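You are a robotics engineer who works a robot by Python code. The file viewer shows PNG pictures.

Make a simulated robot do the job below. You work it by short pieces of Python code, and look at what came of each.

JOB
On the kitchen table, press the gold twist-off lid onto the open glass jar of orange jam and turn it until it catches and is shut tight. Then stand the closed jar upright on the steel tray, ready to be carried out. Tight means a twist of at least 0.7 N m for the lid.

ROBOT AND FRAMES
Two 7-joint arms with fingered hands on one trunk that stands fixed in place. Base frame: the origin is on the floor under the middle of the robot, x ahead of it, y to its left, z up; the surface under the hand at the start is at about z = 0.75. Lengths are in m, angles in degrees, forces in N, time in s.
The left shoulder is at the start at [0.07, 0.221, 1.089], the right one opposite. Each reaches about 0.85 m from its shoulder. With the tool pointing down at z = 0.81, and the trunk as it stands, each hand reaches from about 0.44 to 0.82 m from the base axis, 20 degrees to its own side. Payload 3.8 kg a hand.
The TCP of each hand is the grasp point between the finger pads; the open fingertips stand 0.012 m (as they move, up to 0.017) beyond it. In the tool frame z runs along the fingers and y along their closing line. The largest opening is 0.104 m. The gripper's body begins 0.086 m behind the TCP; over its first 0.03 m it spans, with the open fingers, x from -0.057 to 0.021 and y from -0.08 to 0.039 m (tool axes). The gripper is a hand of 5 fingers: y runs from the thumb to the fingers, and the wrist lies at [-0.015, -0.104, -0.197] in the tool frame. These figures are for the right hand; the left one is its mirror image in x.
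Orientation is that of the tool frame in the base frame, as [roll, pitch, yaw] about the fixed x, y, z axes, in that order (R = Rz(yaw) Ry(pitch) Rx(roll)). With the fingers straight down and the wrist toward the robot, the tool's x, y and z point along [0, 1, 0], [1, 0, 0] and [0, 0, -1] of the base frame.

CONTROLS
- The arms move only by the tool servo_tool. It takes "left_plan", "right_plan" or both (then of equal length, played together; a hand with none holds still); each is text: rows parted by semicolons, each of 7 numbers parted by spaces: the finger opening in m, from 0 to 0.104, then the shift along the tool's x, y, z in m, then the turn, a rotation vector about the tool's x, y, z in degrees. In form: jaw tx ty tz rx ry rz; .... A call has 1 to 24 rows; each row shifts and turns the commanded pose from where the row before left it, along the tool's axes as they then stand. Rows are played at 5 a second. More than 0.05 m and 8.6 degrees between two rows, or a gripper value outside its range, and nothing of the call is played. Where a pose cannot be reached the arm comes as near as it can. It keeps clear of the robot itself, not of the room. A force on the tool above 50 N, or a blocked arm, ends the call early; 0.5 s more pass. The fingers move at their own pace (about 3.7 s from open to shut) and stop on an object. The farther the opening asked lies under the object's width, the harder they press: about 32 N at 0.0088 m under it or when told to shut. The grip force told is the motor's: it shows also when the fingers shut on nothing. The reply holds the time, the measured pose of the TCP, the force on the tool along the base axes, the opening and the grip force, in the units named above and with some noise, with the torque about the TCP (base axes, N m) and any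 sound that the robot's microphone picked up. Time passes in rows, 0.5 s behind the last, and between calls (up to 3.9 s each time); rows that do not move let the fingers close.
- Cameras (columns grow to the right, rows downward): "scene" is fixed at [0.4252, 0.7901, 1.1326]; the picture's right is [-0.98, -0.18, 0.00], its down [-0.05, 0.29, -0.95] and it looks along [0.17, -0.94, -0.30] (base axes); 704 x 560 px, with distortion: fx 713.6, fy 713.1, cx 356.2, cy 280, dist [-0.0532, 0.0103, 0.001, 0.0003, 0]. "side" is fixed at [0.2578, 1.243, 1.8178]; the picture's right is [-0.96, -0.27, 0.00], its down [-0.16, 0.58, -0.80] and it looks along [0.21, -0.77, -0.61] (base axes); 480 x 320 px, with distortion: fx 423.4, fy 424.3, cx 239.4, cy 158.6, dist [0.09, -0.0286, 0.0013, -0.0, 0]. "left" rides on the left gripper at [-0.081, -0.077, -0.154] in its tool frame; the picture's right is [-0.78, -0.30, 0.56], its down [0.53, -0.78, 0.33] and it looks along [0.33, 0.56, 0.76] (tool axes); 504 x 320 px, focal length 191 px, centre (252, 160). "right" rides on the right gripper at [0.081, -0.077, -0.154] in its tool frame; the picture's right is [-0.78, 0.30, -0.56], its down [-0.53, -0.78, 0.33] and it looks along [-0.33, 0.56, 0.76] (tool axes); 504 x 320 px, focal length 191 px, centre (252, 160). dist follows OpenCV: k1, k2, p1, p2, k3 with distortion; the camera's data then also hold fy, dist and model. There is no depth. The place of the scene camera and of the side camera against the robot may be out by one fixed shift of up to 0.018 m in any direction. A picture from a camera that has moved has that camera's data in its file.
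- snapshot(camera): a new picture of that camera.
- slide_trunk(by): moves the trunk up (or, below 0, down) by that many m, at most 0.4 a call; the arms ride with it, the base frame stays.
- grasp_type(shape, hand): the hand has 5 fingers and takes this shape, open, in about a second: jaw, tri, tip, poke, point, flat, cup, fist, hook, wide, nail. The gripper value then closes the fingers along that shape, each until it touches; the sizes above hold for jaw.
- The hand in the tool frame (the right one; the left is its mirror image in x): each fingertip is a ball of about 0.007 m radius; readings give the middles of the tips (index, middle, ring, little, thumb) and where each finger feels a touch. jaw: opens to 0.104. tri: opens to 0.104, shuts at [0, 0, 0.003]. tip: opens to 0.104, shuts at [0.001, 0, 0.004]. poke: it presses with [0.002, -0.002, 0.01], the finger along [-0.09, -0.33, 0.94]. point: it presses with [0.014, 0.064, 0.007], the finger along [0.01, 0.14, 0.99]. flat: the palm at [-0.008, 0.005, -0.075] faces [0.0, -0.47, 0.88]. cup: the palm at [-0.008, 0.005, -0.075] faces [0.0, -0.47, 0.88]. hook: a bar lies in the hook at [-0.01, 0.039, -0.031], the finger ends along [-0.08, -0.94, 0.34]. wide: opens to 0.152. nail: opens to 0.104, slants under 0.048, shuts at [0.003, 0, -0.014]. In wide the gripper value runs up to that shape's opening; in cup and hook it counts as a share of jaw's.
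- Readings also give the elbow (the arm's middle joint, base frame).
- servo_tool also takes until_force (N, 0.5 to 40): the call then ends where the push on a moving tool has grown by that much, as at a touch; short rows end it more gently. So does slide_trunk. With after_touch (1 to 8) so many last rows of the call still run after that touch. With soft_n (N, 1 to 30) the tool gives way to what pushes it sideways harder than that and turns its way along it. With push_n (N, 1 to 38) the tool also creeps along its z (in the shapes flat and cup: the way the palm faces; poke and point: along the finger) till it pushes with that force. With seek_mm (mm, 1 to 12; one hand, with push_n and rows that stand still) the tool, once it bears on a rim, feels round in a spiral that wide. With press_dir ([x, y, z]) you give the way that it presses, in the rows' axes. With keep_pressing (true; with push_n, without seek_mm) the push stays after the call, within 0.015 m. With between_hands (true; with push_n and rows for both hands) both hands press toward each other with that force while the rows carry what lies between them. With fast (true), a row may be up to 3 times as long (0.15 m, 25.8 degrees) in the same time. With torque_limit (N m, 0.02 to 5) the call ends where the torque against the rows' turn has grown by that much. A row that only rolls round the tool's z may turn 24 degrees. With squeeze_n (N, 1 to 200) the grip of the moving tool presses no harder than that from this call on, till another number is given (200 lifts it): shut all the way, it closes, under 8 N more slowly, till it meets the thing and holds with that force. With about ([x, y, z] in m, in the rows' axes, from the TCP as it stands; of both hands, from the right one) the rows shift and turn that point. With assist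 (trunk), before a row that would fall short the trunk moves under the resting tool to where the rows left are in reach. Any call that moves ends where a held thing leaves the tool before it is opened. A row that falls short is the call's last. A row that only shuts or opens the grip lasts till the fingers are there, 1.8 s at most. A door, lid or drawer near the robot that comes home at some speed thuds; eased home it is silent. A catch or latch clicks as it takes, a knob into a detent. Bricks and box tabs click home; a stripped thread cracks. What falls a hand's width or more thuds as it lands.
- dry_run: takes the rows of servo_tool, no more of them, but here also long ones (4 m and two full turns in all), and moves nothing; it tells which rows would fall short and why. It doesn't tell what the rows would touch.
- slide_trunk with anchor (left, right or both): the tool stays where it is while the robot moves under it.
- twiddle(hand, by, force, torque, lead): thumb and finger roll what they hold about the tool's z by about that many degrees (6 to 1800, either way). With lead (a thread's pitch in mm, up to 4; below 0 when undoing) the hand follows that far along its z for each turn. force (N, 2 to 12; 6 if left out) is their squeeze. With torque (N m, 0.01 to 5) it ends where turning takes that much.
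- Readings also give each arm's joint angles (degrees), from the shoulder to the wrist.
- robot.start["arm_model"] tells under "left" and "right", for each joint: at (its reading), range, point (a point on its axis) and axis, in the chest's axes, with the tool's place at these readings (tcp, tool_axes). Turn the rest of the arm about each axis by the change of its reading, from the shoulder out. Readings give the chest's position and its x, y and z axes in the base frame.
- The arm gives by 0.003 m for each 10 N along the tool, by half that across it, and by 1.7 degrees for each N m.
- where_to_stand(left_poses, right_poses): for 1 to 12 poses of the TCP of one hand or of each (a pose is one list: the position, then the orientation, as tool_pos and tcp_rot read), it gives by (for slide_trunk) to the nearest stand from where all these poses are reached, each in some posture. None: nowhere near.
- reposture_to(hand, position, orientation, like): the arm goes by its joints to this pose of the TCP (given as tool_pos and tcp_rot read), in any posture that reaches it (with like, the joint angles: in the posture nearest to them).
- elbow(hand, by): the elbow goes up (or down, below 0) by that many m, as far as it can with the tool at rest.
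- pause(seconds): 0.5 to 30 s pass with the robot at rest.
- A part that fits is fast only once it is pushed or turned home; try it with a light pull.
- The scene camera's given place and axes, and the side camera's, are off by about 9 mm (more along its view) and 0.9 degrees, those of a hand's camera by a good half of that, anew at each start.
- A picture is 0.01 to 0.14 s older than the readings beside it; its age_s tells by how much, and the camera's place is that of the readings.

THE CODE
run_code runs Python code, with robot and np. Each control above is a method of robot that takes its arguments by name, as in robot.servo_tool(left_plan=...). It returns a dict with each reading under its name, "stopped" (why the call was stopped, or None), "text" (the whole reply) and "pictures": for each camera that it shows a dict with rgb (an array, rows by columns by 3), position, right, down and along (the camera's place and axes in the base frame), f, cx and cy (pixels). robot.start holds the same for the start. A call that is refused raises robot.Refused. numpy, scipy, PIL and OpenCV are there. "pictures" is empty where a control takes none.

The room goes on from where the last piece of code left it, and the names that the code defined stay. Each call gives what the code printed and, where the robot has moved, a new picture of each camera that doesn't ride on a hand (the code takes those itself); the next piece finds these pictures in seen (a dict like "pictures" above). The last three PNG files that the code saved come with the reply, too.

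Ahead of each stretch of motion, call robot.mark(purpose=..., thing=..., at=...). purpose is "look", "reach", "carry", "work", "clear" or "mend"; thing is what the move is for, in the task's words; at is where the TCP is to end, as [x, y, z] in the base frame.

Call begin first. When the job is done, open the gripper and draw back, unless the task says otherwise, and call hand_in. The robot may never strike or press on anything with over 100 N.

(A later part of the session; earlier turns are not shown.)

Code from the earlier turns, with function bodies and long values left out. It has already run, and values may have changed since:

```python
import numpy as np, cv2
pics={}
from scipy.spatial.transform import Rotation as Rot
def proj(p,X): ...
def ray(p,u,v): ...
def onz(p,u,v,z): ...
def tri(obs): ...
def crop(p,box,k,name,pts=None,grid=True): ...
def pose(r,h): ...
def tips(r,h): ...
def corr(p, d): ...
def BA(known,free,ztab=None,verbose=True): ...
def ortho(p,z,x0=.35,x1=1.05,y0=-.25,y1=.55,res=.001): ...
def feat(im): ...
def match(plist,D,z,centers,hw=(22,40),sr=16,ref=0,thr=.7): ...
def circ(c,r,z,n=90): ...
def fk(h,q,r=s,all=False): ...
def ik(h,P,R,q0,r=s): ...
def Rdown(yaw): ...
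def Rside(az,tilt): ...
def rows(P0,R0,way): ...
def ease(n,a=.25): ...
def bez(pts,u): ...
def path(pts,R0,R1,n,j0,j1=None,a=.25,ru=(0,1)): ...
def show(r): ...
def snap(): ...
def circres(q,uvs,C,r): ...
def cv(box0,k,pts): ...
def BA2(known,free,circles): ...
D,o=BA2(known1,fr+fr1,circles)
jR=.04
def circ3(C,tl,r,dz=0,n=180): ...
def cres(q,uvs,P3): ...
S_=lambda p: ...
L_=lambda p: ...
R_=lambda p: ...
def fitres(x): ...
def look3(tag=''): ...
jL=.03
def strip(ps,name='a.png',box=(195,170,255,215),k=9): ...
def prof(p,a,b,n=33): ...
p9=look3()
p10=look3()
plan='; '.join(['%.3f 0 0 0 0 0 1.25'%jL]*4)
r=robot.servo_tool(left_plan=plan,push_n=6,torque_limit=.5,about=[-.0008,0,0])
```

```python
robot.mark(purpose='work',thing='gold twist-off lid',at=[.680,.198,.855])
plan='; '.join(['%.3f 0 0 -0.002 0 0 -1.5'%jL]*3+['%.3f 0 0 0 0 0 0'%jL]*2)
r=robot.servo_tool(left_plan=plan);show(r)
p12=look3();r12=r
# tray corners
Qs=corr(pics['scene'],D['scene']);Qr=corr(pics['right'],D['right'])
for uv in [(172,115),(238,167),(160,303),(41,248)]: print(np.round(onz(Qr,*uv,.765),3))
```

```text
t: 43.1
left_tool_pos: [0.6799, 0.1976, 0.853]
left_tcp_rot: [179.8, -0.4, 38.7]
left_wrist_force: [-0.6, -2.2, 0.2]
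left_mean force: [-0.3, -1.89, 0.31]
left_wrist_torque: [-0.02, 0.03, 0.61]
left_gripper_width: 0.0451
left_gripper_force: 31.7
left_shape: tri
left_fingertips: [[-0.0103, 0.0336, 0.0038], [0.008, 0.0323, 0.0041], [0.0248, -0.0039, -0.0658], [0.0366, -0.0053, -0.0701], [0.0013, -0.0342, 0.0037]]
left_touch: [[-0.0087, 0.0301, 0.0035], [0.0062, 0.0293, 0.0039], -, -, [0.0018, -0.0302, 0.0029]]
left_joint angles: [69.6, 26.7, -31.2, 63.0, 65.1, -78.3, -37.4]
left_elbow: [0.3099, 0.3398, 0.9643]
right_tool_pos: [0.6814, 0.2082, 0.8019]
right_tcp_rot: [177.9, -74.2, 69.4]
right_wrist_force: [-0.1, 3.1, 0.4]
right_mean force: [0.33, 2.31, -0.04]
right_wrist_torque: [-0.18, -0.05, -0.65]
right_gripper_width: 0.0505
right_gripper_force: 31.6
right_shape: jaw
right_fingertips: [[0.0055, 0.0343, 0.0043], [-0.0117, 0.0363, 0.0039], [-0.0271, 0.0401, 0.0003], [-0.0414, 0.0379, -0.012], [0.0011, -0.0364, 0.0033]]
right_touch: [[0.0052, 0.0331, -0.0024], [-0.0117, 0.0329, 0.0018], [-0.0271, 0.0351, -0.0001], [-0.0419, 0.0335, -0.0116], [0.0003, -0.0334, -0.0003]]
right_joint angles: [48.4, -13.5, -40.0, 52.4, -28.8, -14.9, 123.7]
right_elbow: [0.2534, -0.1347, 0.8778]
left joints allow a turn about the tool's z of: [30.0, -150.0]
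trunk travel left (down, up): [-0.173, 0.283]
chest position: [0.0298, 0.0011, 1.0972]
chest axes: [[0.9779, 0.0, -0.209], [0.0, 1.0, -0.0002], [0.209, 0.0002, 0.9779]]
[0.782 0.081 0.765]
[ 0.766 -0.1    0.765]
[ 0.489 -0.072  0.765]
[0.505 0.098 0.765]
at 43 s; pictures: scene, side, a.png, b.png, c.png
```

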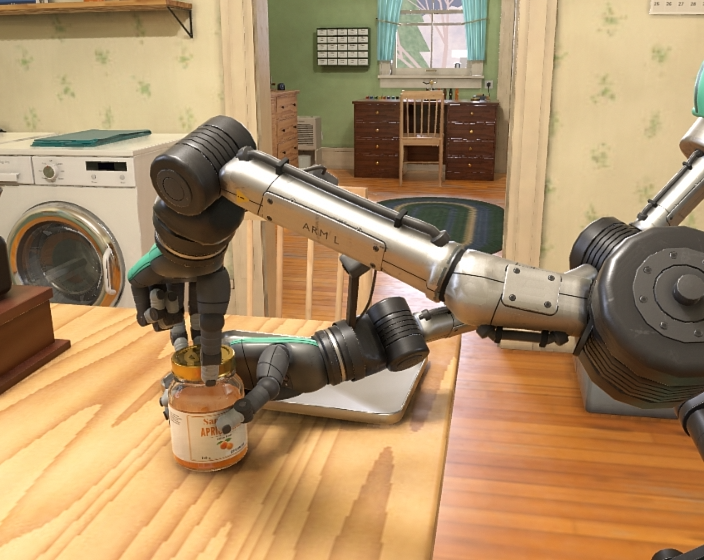

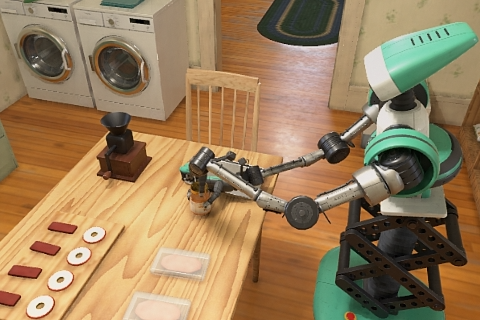

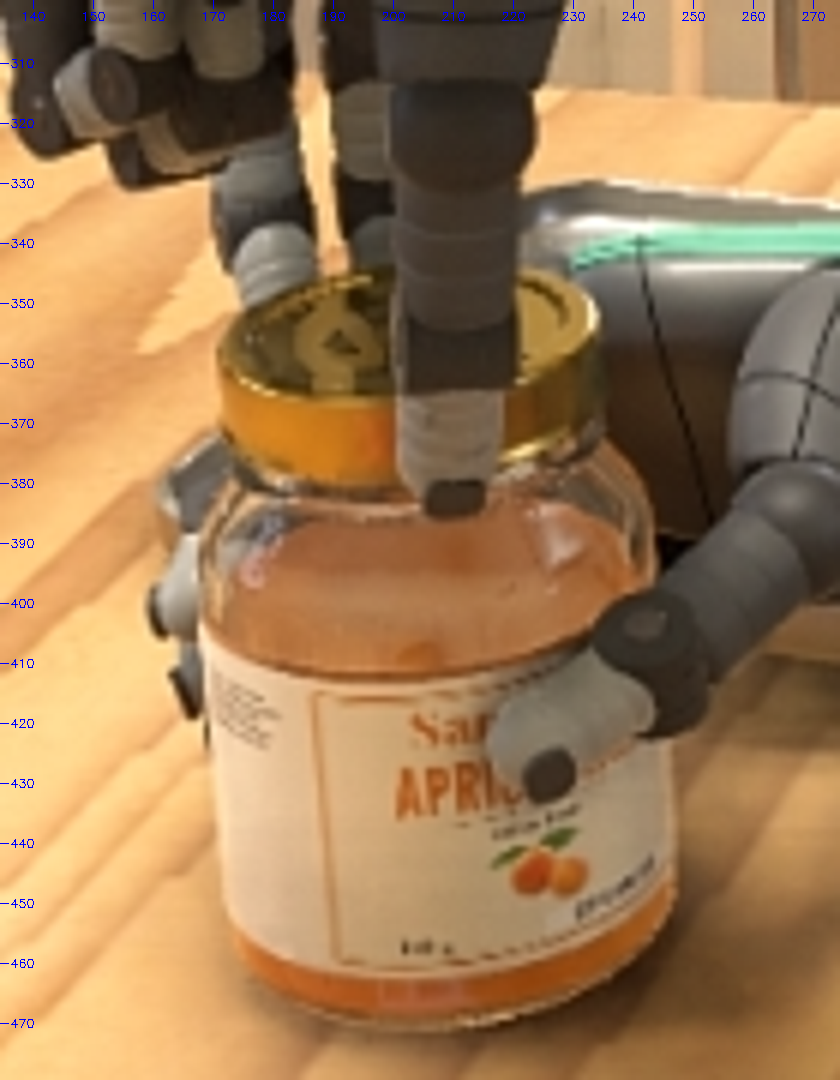

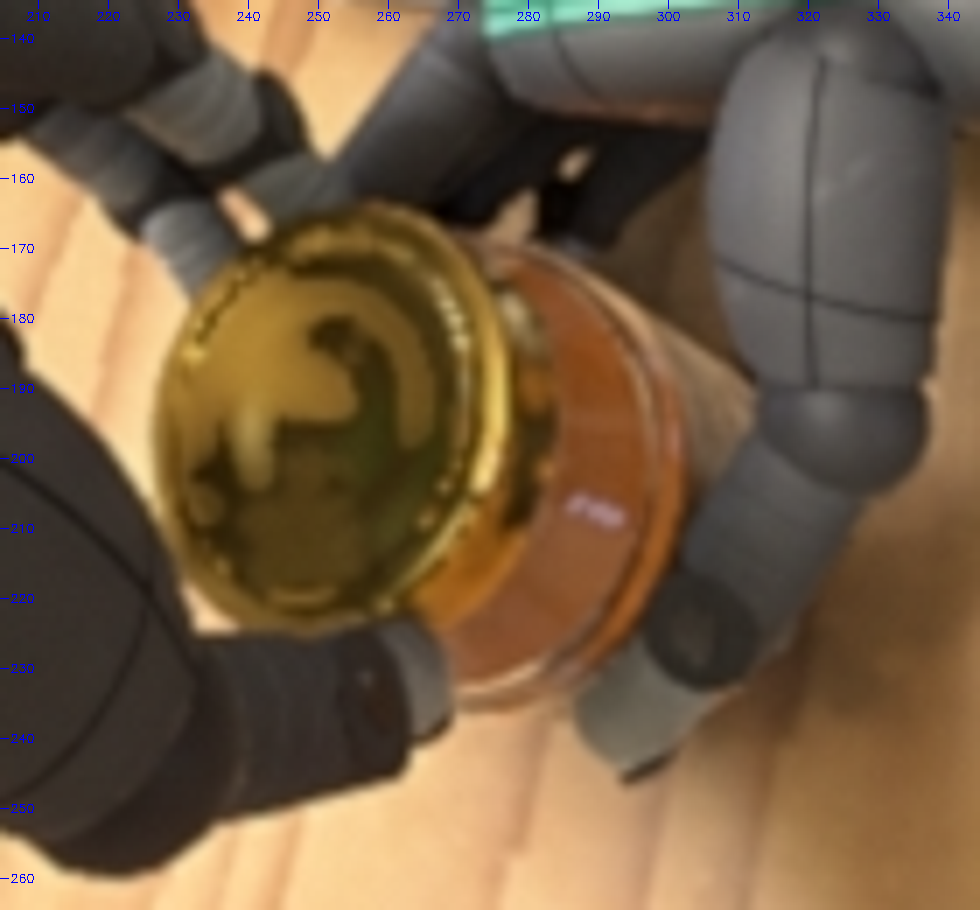

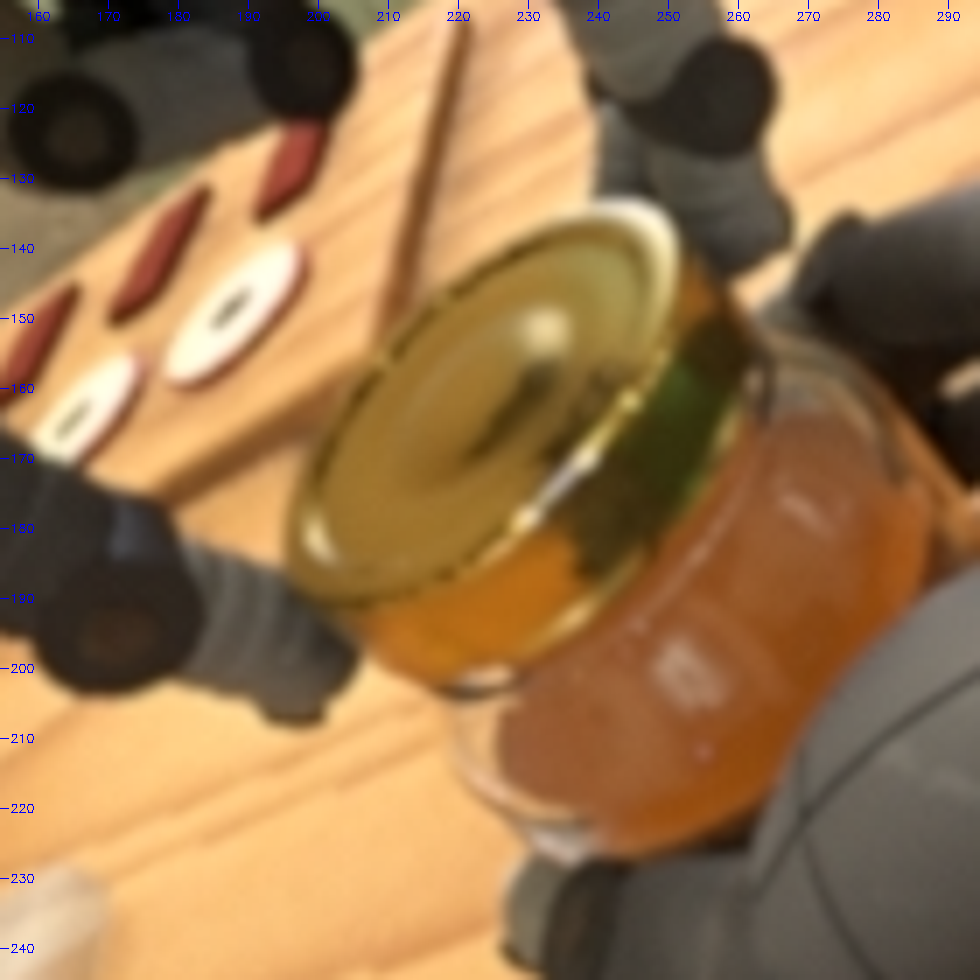

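```python
plan='; '.join(['%.3f 0 0 -0.002 0 0 -1.5'%jL]*3+['%.3f 0 0 0 0 0 0'%jL]*2)
r=robot.servo_tool(left_plan=plan)
print({k:r[k] for k in r if ('force' in k or 'tool_pos' in k or 'rot' in k or 'torque' in k)},r['stopped'])
if r['left_mean force'][2]<-2:
    P,R=pose(r,'left')
    E=np.array([.57,.35,1.0])
    robot.mark(purpose='clear',thing='gold twist-off lid',at=E.tolist())
    way=[(.078,P,R)]+path([P,P+[0,0,.08],P+[-.03,.04,.13],E],R,Rdown(80),11,.078,.09)
    lp=rows(P,R,way)
    d=robot.dry_run(left_plan=lp);print(d['text'])
    if d['text'].startswith('every row'):
        r=robot.servo_tool(left_plan=lp);show(r)
p13=look3();r13=r
```

```text
{'left_tool_pos': [0.6795, 0.1983, 0.8567], 'left_tcp_rot': [179.7, -0.1, 42.9], 'left_wrist_force': [-0.5, -1.4, -9.8], 'left_mean force': [-1.14, -1.68, -8.14], 'left_wrist_torque': [-0.04, -0.02, 0.32], 'left_gripper_force': 31.1, 'right_tool_pos': [0.683, 0.2087, 0.8049], 'right_tcp_rot': [178.5, -74.5, 69.5], 'right_wrist_force': [-0.1, 0.8, 5.3], 'right_mean force': [0.4, 1.78, 5.42], 'right_wrist_torque': [-0.09, 0.06, -0.29], 'right_gripper_force': 31.9} None
every row is in reach
left fingertips at the last pose, as now bent (base frame): [[0.602, 0.336, 1.0], [0.605, 0.353, 1.0], [0.571, 0.376, 1.07], [0.572, 0.388, 1.075], [0.538, 0.36, 1.001]]
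t: 48.8
left_tool_pos: [0.5708, 0.3511, 1.0026]
left_tcp_rot: [-180.0, 0.2, 79.3]
left_wrist_force: [0.0, -0.2, -0.6]
left_wrist_torque: [-0.02, 0.0, -0.02]
left_gripper_width: 0.0897
left_gripper_force: 0.0
left_shape: tri
left_fingertips: [[-0.0083, 0.0518, 0.0042], [0.0091, 0.051, 0.0038], [0.0249, -0.0068, -0.0553], [0.0372, -0.0082, -0.062], [0.0011, -0.053, 0.0032]]
left_joint angles: [60.7, 52.9, -13.4, 99.2, 60.7, -95.0, 7.7]
left_elbow: [0.2254, 0.4482, 0.9893]
right_tool_pos: [0.68, 0.2085, 0.8023]
right_tcp_rot: [178.0, -74.3, 70.4]
right_wrist_force: [1.2, 2.0, 2.4]
right_wrist_torque: [-0.1, -0.04, 0.05]
right_gripper_width: 0.0504
right_gripper_force: 31.3
right_shape: jaw
right_fingertips: [[0.0056, 0.035, 0.004], [-0.0117, 0.0363, 0.0039], [-0.0281, 0.04, 0.0], [-0.042, 0.0383, -0.012], [-0.0006, -0.0372, 0.0028]]
right_touch: [[0.0063, 0.0334, -0.0028], [-0.0119, 0.0328, 0.0014], [-0.027, 0.0349, 0.0001], [-0.0418, 0.0345, -0.0128], [-0.0016, -0.0326, 0.0006]]
right_joint angles: [49.3, -12.5, -41.5, 52.0, -26.5, -14.0, 123.4]
right_elbow: [0.2543, -0.1394, 0.8799]
left joints allow a turn about the tool's z of: [90.0, -150.0]
trunk travel left (down, up): [-0.173, 0.283]
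chest position: [0.0294, 0.0012, 1.0972]
chest axes: [[0.978, 0.0, -0.2085], [-0.0001, 1.0, -0.0002], [0.2085, 0.0002, 0.978]]
at 49 s; pictures: scene, side, a.png, b.png, c.png
```

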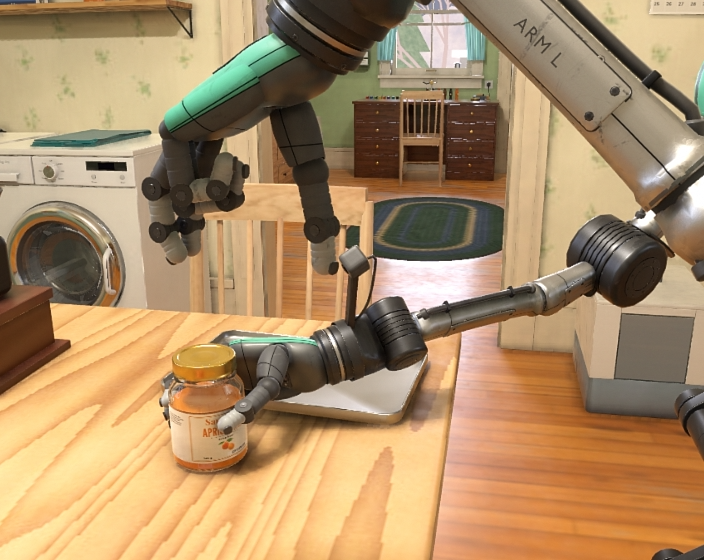

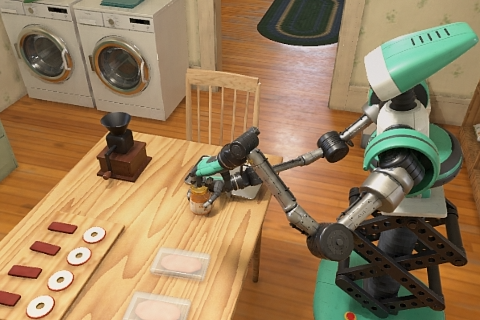

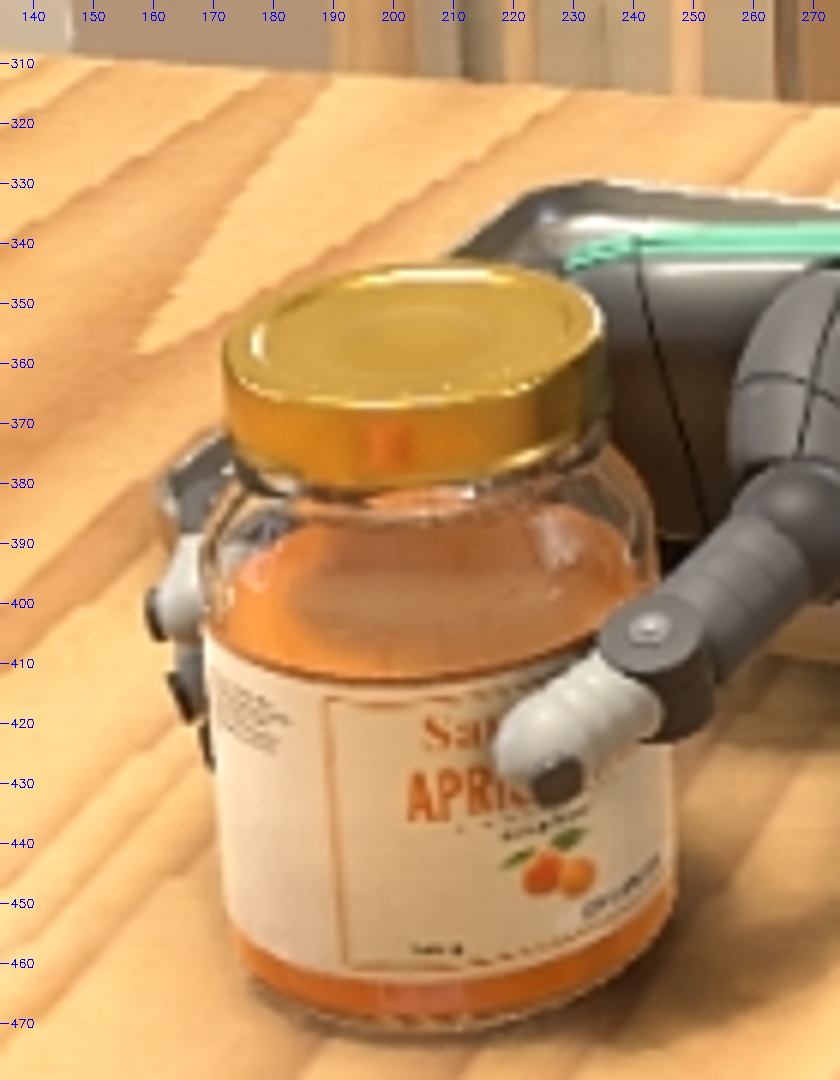

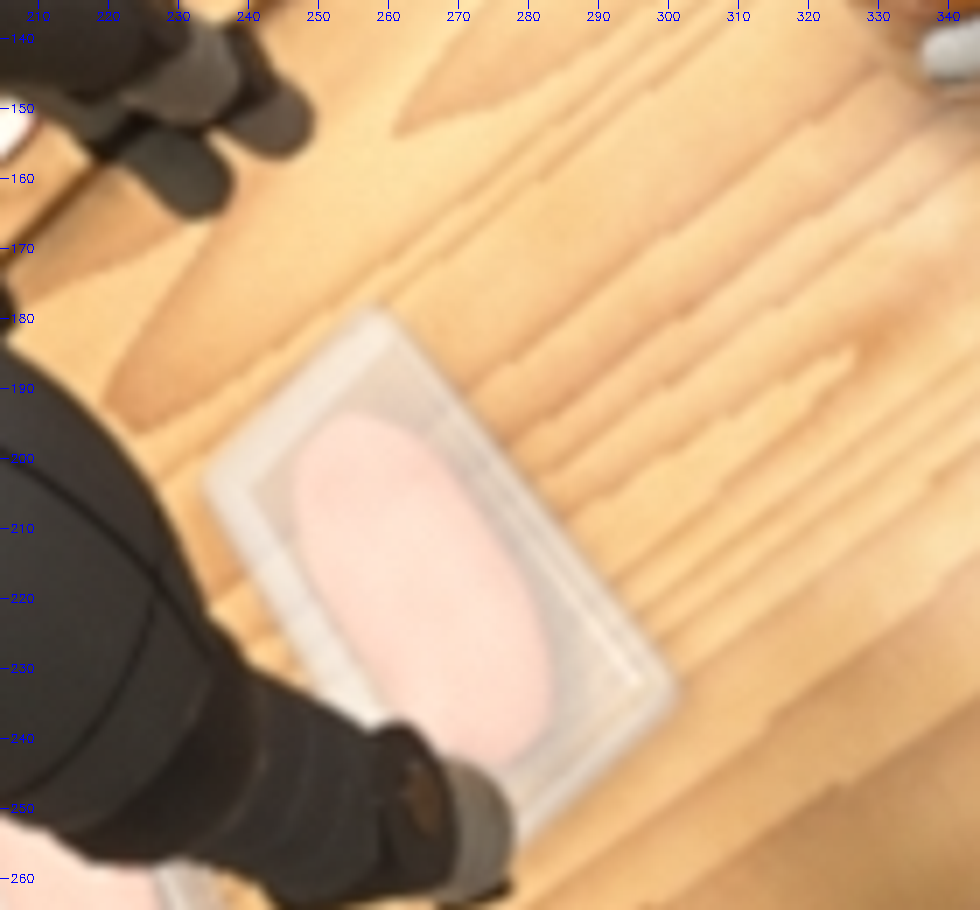

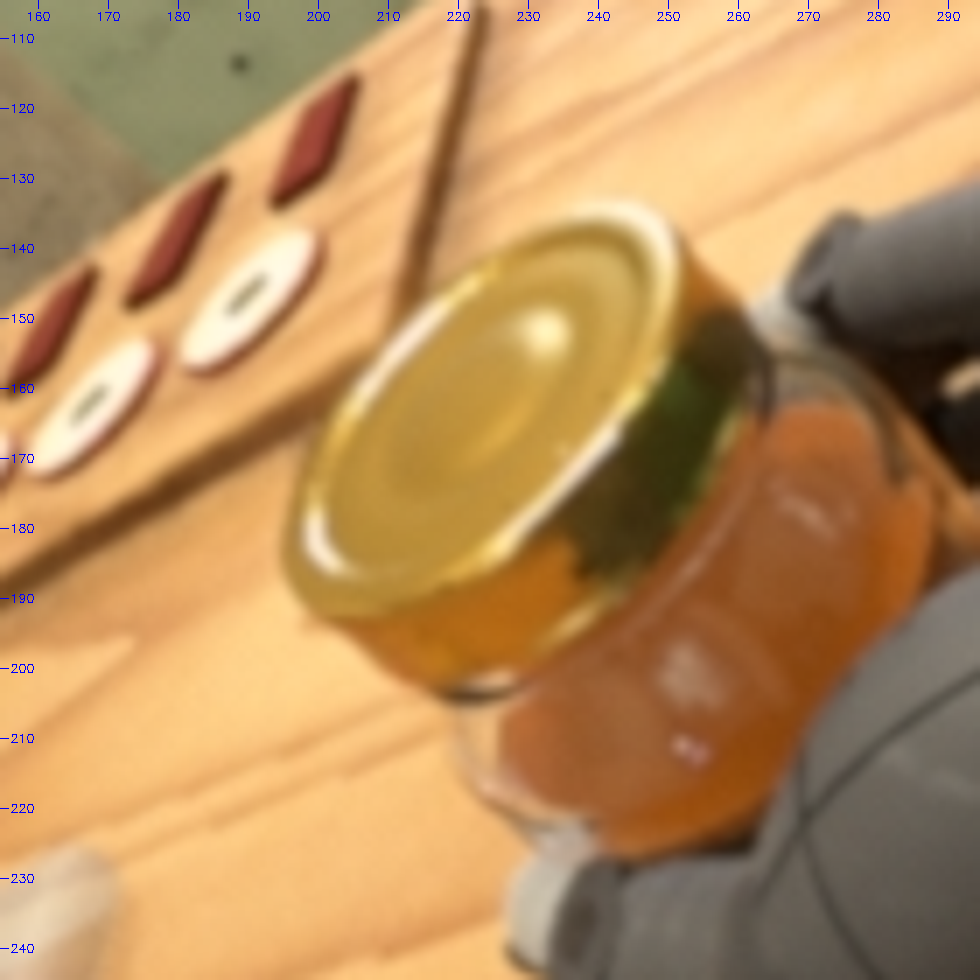

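```python
P,R=pose(r13,'right')
R2=Rot.from_euler('z',-5,degrees=True).as_matrix()@R
G=np.array([.641,.021,.803]);A=G+[0,0,.016]
robot.mark(purpose='carry',thing='closed jar of orange jam',at=G.tolist())
way=path([P,P+[0,0,.085],(P+G)/2+[0,0,.05],G+[0,0,.08],A],R,R2,16,jR)
print(np.round([w[1] for w in way],3))
down=[(jR,A-[0,0,.003*k],R2) for k in range(1,9)]
d=robot.dry_run(right_plan=rows(P,R,way+down));print(d['text'])
if d['text'].startswith('every row'):
    r=robot.servo_tool(right_plan=rows(P,R,way));print({k:r[k] for k in r if k.startswith('right')},r['stopped'])
    if r['stopped'] is None:
        r=robot.servo_tool(right_plan=rows(A,R2,down),until_force=4);show(r)
p14,_=snap();r14=r
crop(p14['scene'],(200,260,480,440),5,'a.png')
crop(p14['right'],(100,40,420,320),3,'b.png')
```

```text
[[0.68  0.208 0.806]
 [0.68  0.208 0.815]
 [0.679 0.204 0.829]
 [0.677 0.195 0.842]
 [0.674 0.179 0.853]
 [0.67  0.16  0.859]
 [0.665 0.138 0.862]
 [0.66  0.115 0.864]
 [0.656 0.091 0.863]
 [0.651 0.069 0.861]
 [0.647 0.05  0.856]
 [0.644 0.035 0.849]
 [0.642 0.026 0.838]
 [0.641 0.022 0.829]
 [0.641 0.021 0.822]
 [0.641 0.021 0.819]]
every row is in reach
right fingertips at the last pose, as now bent (base frame): [[0.676, 0.01, 0.798], [0.676, 0.005, 0.782], [0.675, -0.004, 0.767], [0.666, -0.017, 0.757], [0.611, 0.039, 0.793]]
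{'right_tool_pos': [0.6416, 0.0187, 0.8178], 'right_tcp_rot': [179.2, -74.6, 64.6], 'right_wrist_force': [-0.1, 0.1, -4.4], 'right_wrist_torque': [0.05, -0.02, -0.01], 'right_gripper_width': 0.0502, 'right_gripper_force': 31.6, 'right_shape': 'jaw', 'right_fingertips': [[0.0044, 0.0345, 0.004], [-0.0117, 0.0363, 0.0039], [-0.0281, 0.04, 0.0], [-0.0428, 0.0382, -0.0123], [-0.0006, -0.0372, 0.0028]], 'right_touch': [[0.0048, 0.0329, -0.0022], [-0.0121, 0.0333, 0.0017], [-0.0282, 0.0351, 0.0001], [-0.0421, 0.0336, -0.0117], [-0.0012, -0.0338, -0.0001]], 'right_joint angles': [39.7, 25.3, -48.4, 93.2, -12.0, -24.8, 130.6], 'right_elbow': [0.2137, -0.3263, 0.8537], "right joints allow a turn about the tool's z of": [160.0, -140.0]} None
t: 54.0
left_tool_pos: [0.571, 0.3508, 1.0023]
left_tcp_rot: [-180.0, 0.1, 79.3]
left_wrist_force: [-0.2, 0.1, -0.2]
left_wrist_torque: [-0.02, 0.0, -0.01]
left_gripper_width: 0.0897
left_gripper_force: 0.0
left_shape: tri
left_fingertips: [[-0.0083, 0.0518, 0.0042], [0.0091, 0.051, 0.0038], [0.0249, -0.0068, -0.0553], [0.0372, -0.0082, -0.062], [0.0011, -0.053, 0.0032]]
left_joint angles: [60.7, 52.9, -13.4, 99.3, 60.7, -95.0, 7.7]
left_elbow: [0.2254, 0.4482, 0.9893]
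right_tool_pos: [0.6422, 0.02, 0.8069]
right_tcp_rot: [179.2, -74.5, 64.6]
right_wrist_force: [-0.1, 0.1, -1.2]
right_wrist_torque: [-0.03, -0.05, -0.01]
right_gripper_width: 0.0502
right_gripper_force: 31.5
right_shape: jaw
right_fingertips: [[0.0065, 0.0343, 0.0037], [-0.0117, 0.0363, 0.0039], [-0.0281, 0.04, 0.0], [-0.0413, 0.0379, -0.0121], [-0.0006, -0.0372, 0.0028]]
right_touch: [[0.005, 0.0335, -0.0026], [-0.0121, 0.0326, 0.0016], [-0.0267, 0.0347, -0.0006], [-0.0424, 0.0335, -0.0116], [-0.0004, -0.0333, -0.001]]
right_joint angles: [38.7, 24.1, -47.6, 91.6, -13.2, -23.4, 130.2]
right_elbow: [0.2106, -0.3195, 0.8514]
right joints allow a turn about the tool's z of: [160.0, -120.0]
trunk travel left (down, up): [-0.173, 0.283]
chest position: [0.0296, 0.001, 1.097]
chest axes: [[0.9779, -0.0001, -0.209], [0.0001, 1.0, -0.0001], [0.209, 0.0001, 0.9779]]
stopped in row 6 (right hand): the force on the tool changed by as much as was asked; the commanded pose now lies on the row's line, as far along as the tool got
at 54 s; pictures: scene, side, a.png, b.png
```

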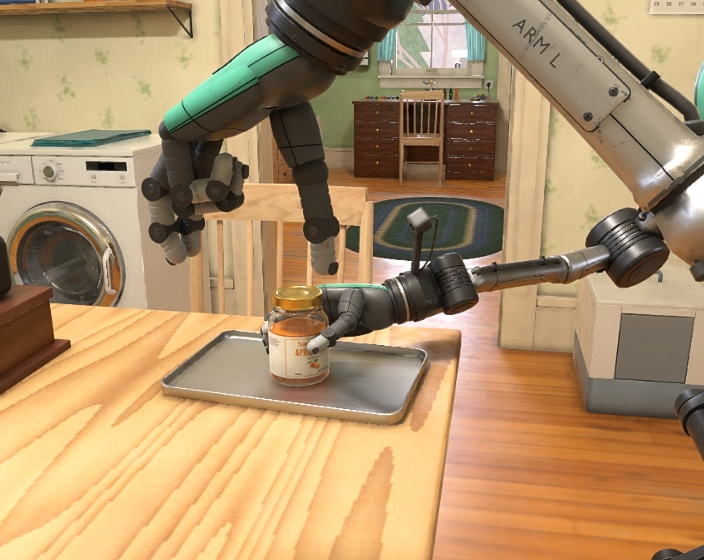

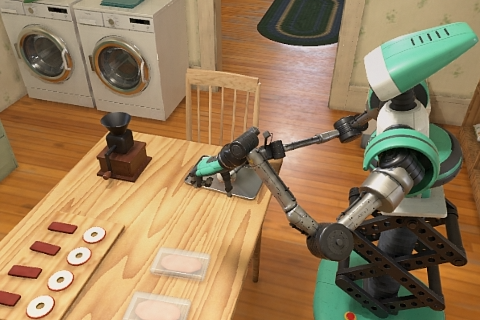

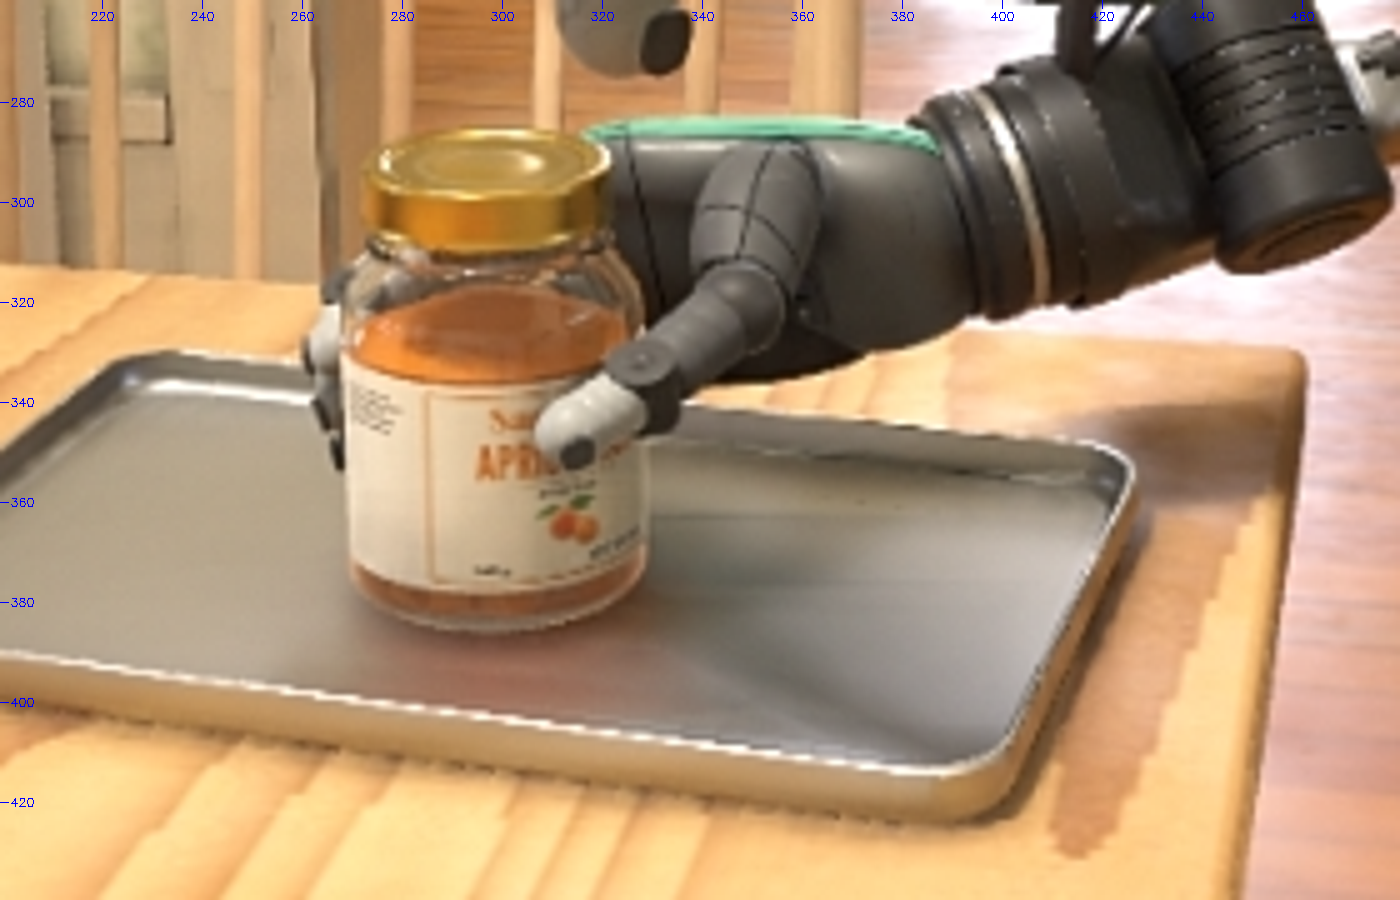

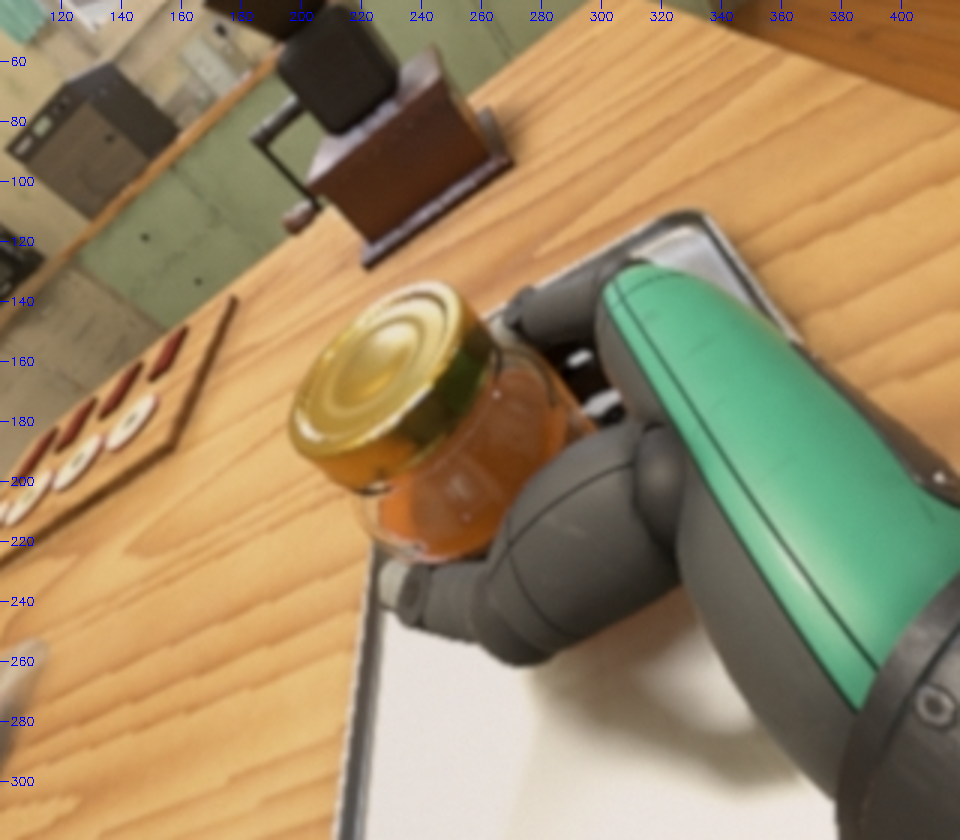

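```python
Qd=corr(pics['side'],D['side'])
c1=tri([(Qs,192,184),(Qd,186,68)]);c2=tri([(Qs,372,202),(Qd,257,84)]);print(c1,c2)
P,R=pose(r14,'right')
E=P-R[:,2]*.11+[-.025,0,.085];print(E)
robot.mark(purpose='clear',thing='closed jar of orange jam',at=E.tolist())
way=[(.104,P,R),(.104,P,R)]+path([P,P-R[:,2]*.06+[0,0,.005],P-R[:,2]*.10+[0,0,.03],E],R,R,10,.104)
d=robot.dry_run(right_plan=rows(P,R,way));print(d['text'])
if d['text'].startswith('every row') and max(c1[0][1],c2[0][1])<-.29:
    r=robot.servo_tool(right_plan=rows(P,R,way));show(r)
    p15,_=snap();r15=r
    crop(p15['scene'],(140,250,460,440),4,'a.png')
    crop(p15['right'],(60,80,380,320),3,'b.png')
    crop(p15['left'],(200,0,504,320),3,'c.png')
```

```text
(array([ 1.04331589, -0.6368023 ,  0.87177969]), [array([ 0.2, -0. ]), array([-0.1,  0. ])]) (array([ 0.6550639 , -0.60376755,  0.85377001]), [array([-3.2, -0.5]), array([1.3, 0.3])])
[ 0.57035021 -0.07508484  0.92129336]
every row is in reach
right fingertips at the last pose, as now bent (base frame): [[0.603, -0.085, 0.926], [0.603, -0.09, 0.91], [0.602, -0.099, 0.894], [0.594, -0.112, 0.884], [0.538, -0.055, 0.92]]
t: 58.5
left_tool_pos: [0.5708, 0.3508, 1.0026]
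left_tcp_rot: [-180.0, 0.1, 79.3]
left_wrist_force: [-0.1, -0.9, -0.7]
left_wrist_torque: [0.03, 0.03, 0.01]
left_gripper_width: 0.0897
left_gripper_force: 0.1
left_shape: tri
left_fingertips: [[-0.0083, 0.0518, 0.0042], [0.0091, 0.051, 0.0038], [0.0249, -0.0068, -0.0553], [0.0372, -0.0082, -0.062], [0.0011, -0.053, 0.0032]]
left_joint angles: [60.7, 52.9, -13.4, 99.3, 60.7, -95.0, 7.7]
left_elbow: [0.2254, 0.4482, 0.9893]
right_tool_pos: [0.5697, -0.0753, 0.9216]
right_tcp_rot: [179.2, -74.6, 64.6]
right_wrist_force: [-0.1, 0.5, -1.3]
right_wrist_torque: [0.01, -0.03, 0.0]
right_gripper_width: 0.0962
right_gripper_force: 0.0
right_shape: jaw
right_fingertips: [[0.0062, 0.0577, 0.003], [-0.0108, 0.0588, 0.0045], [-0.0282, 0.0597, -0.0009], [-0.0424, 0.0539, -0.0185], [0.0001, -0.0586, 0.0008]]
right_joint angles: [36.3, 53.3, -41.7, 123.9, 4.8, -33.6, 132.5]
right_elbow: [0.1684, -0.4449, 0.9232]
right joints allow a turn about the tool's z of: [120.0, -350.0]
trunk travel left (down, up): [-0.173, 0.283]
chest position: [0.0294, 0.0009, 1.0971]
chest axes: [[0.978, 0.0, -0.2087], [0.0, 1.0, 0.0], [0.2087, 0.0, 0.978]]
at 60 s; pictures: scene, side, a.png, b.png, c.png
```

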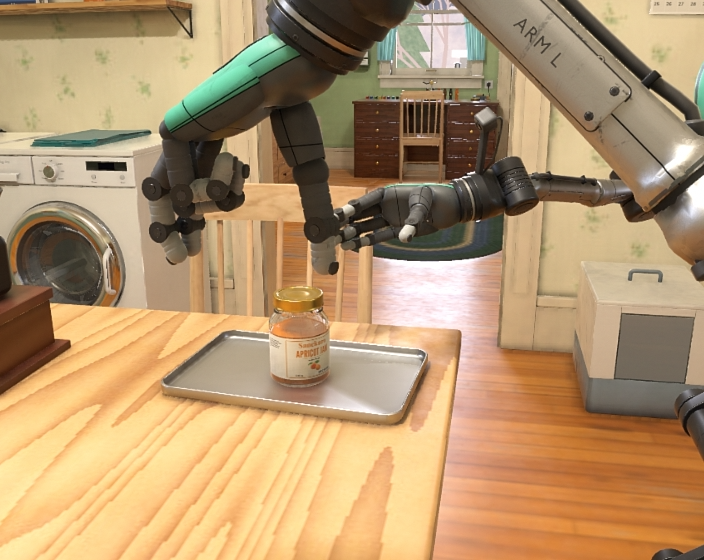

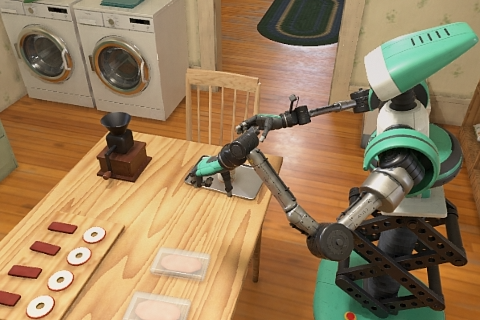

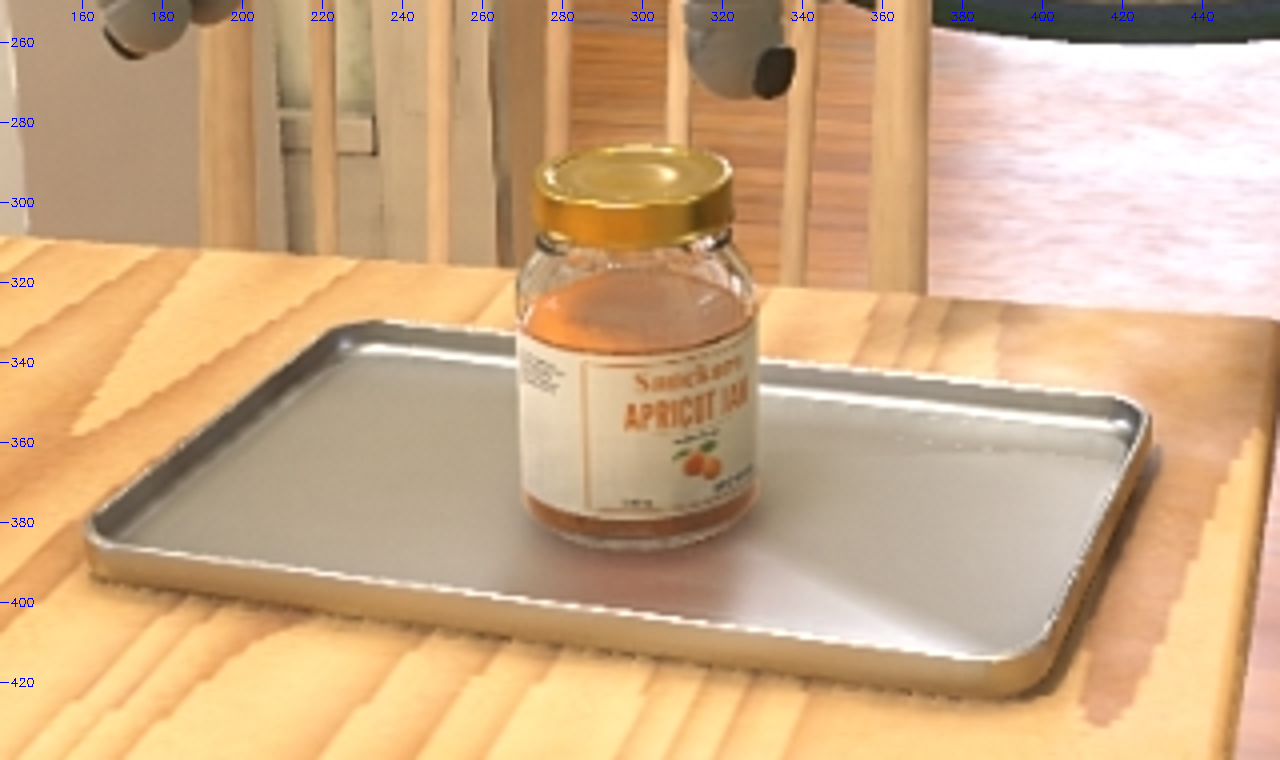

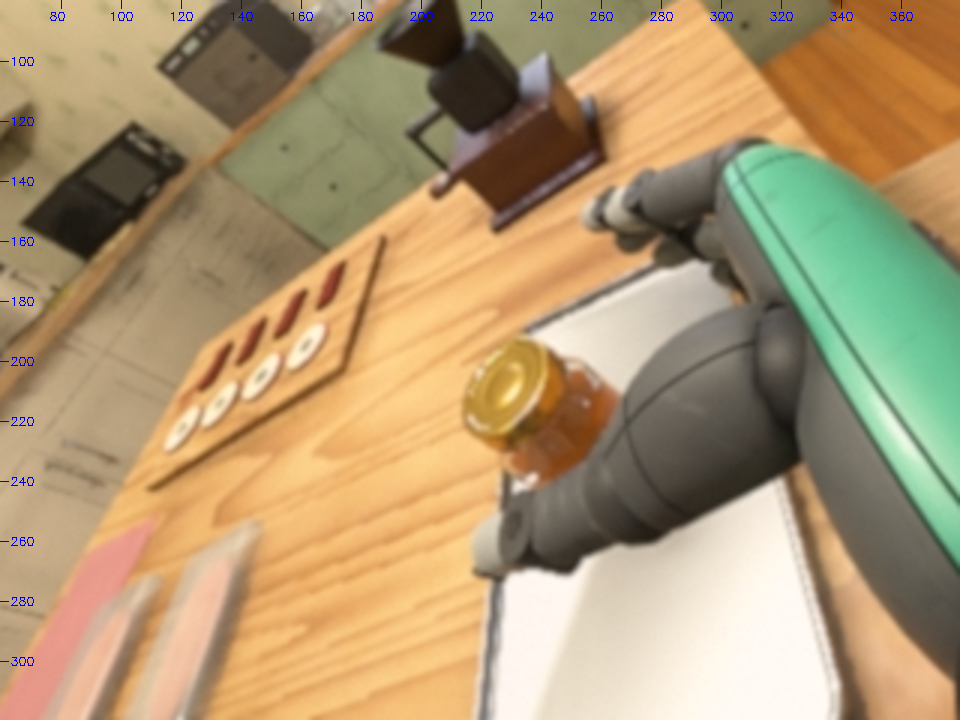

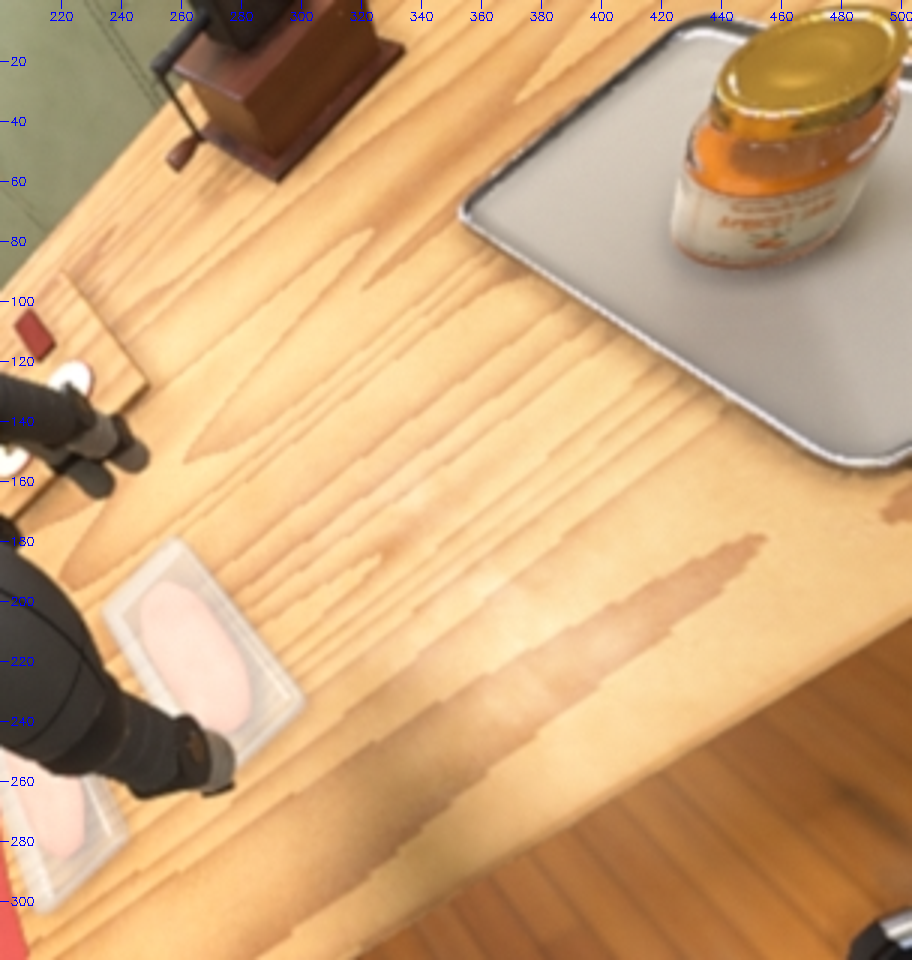

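Request:
hand_in()

```text
Handed in.
```

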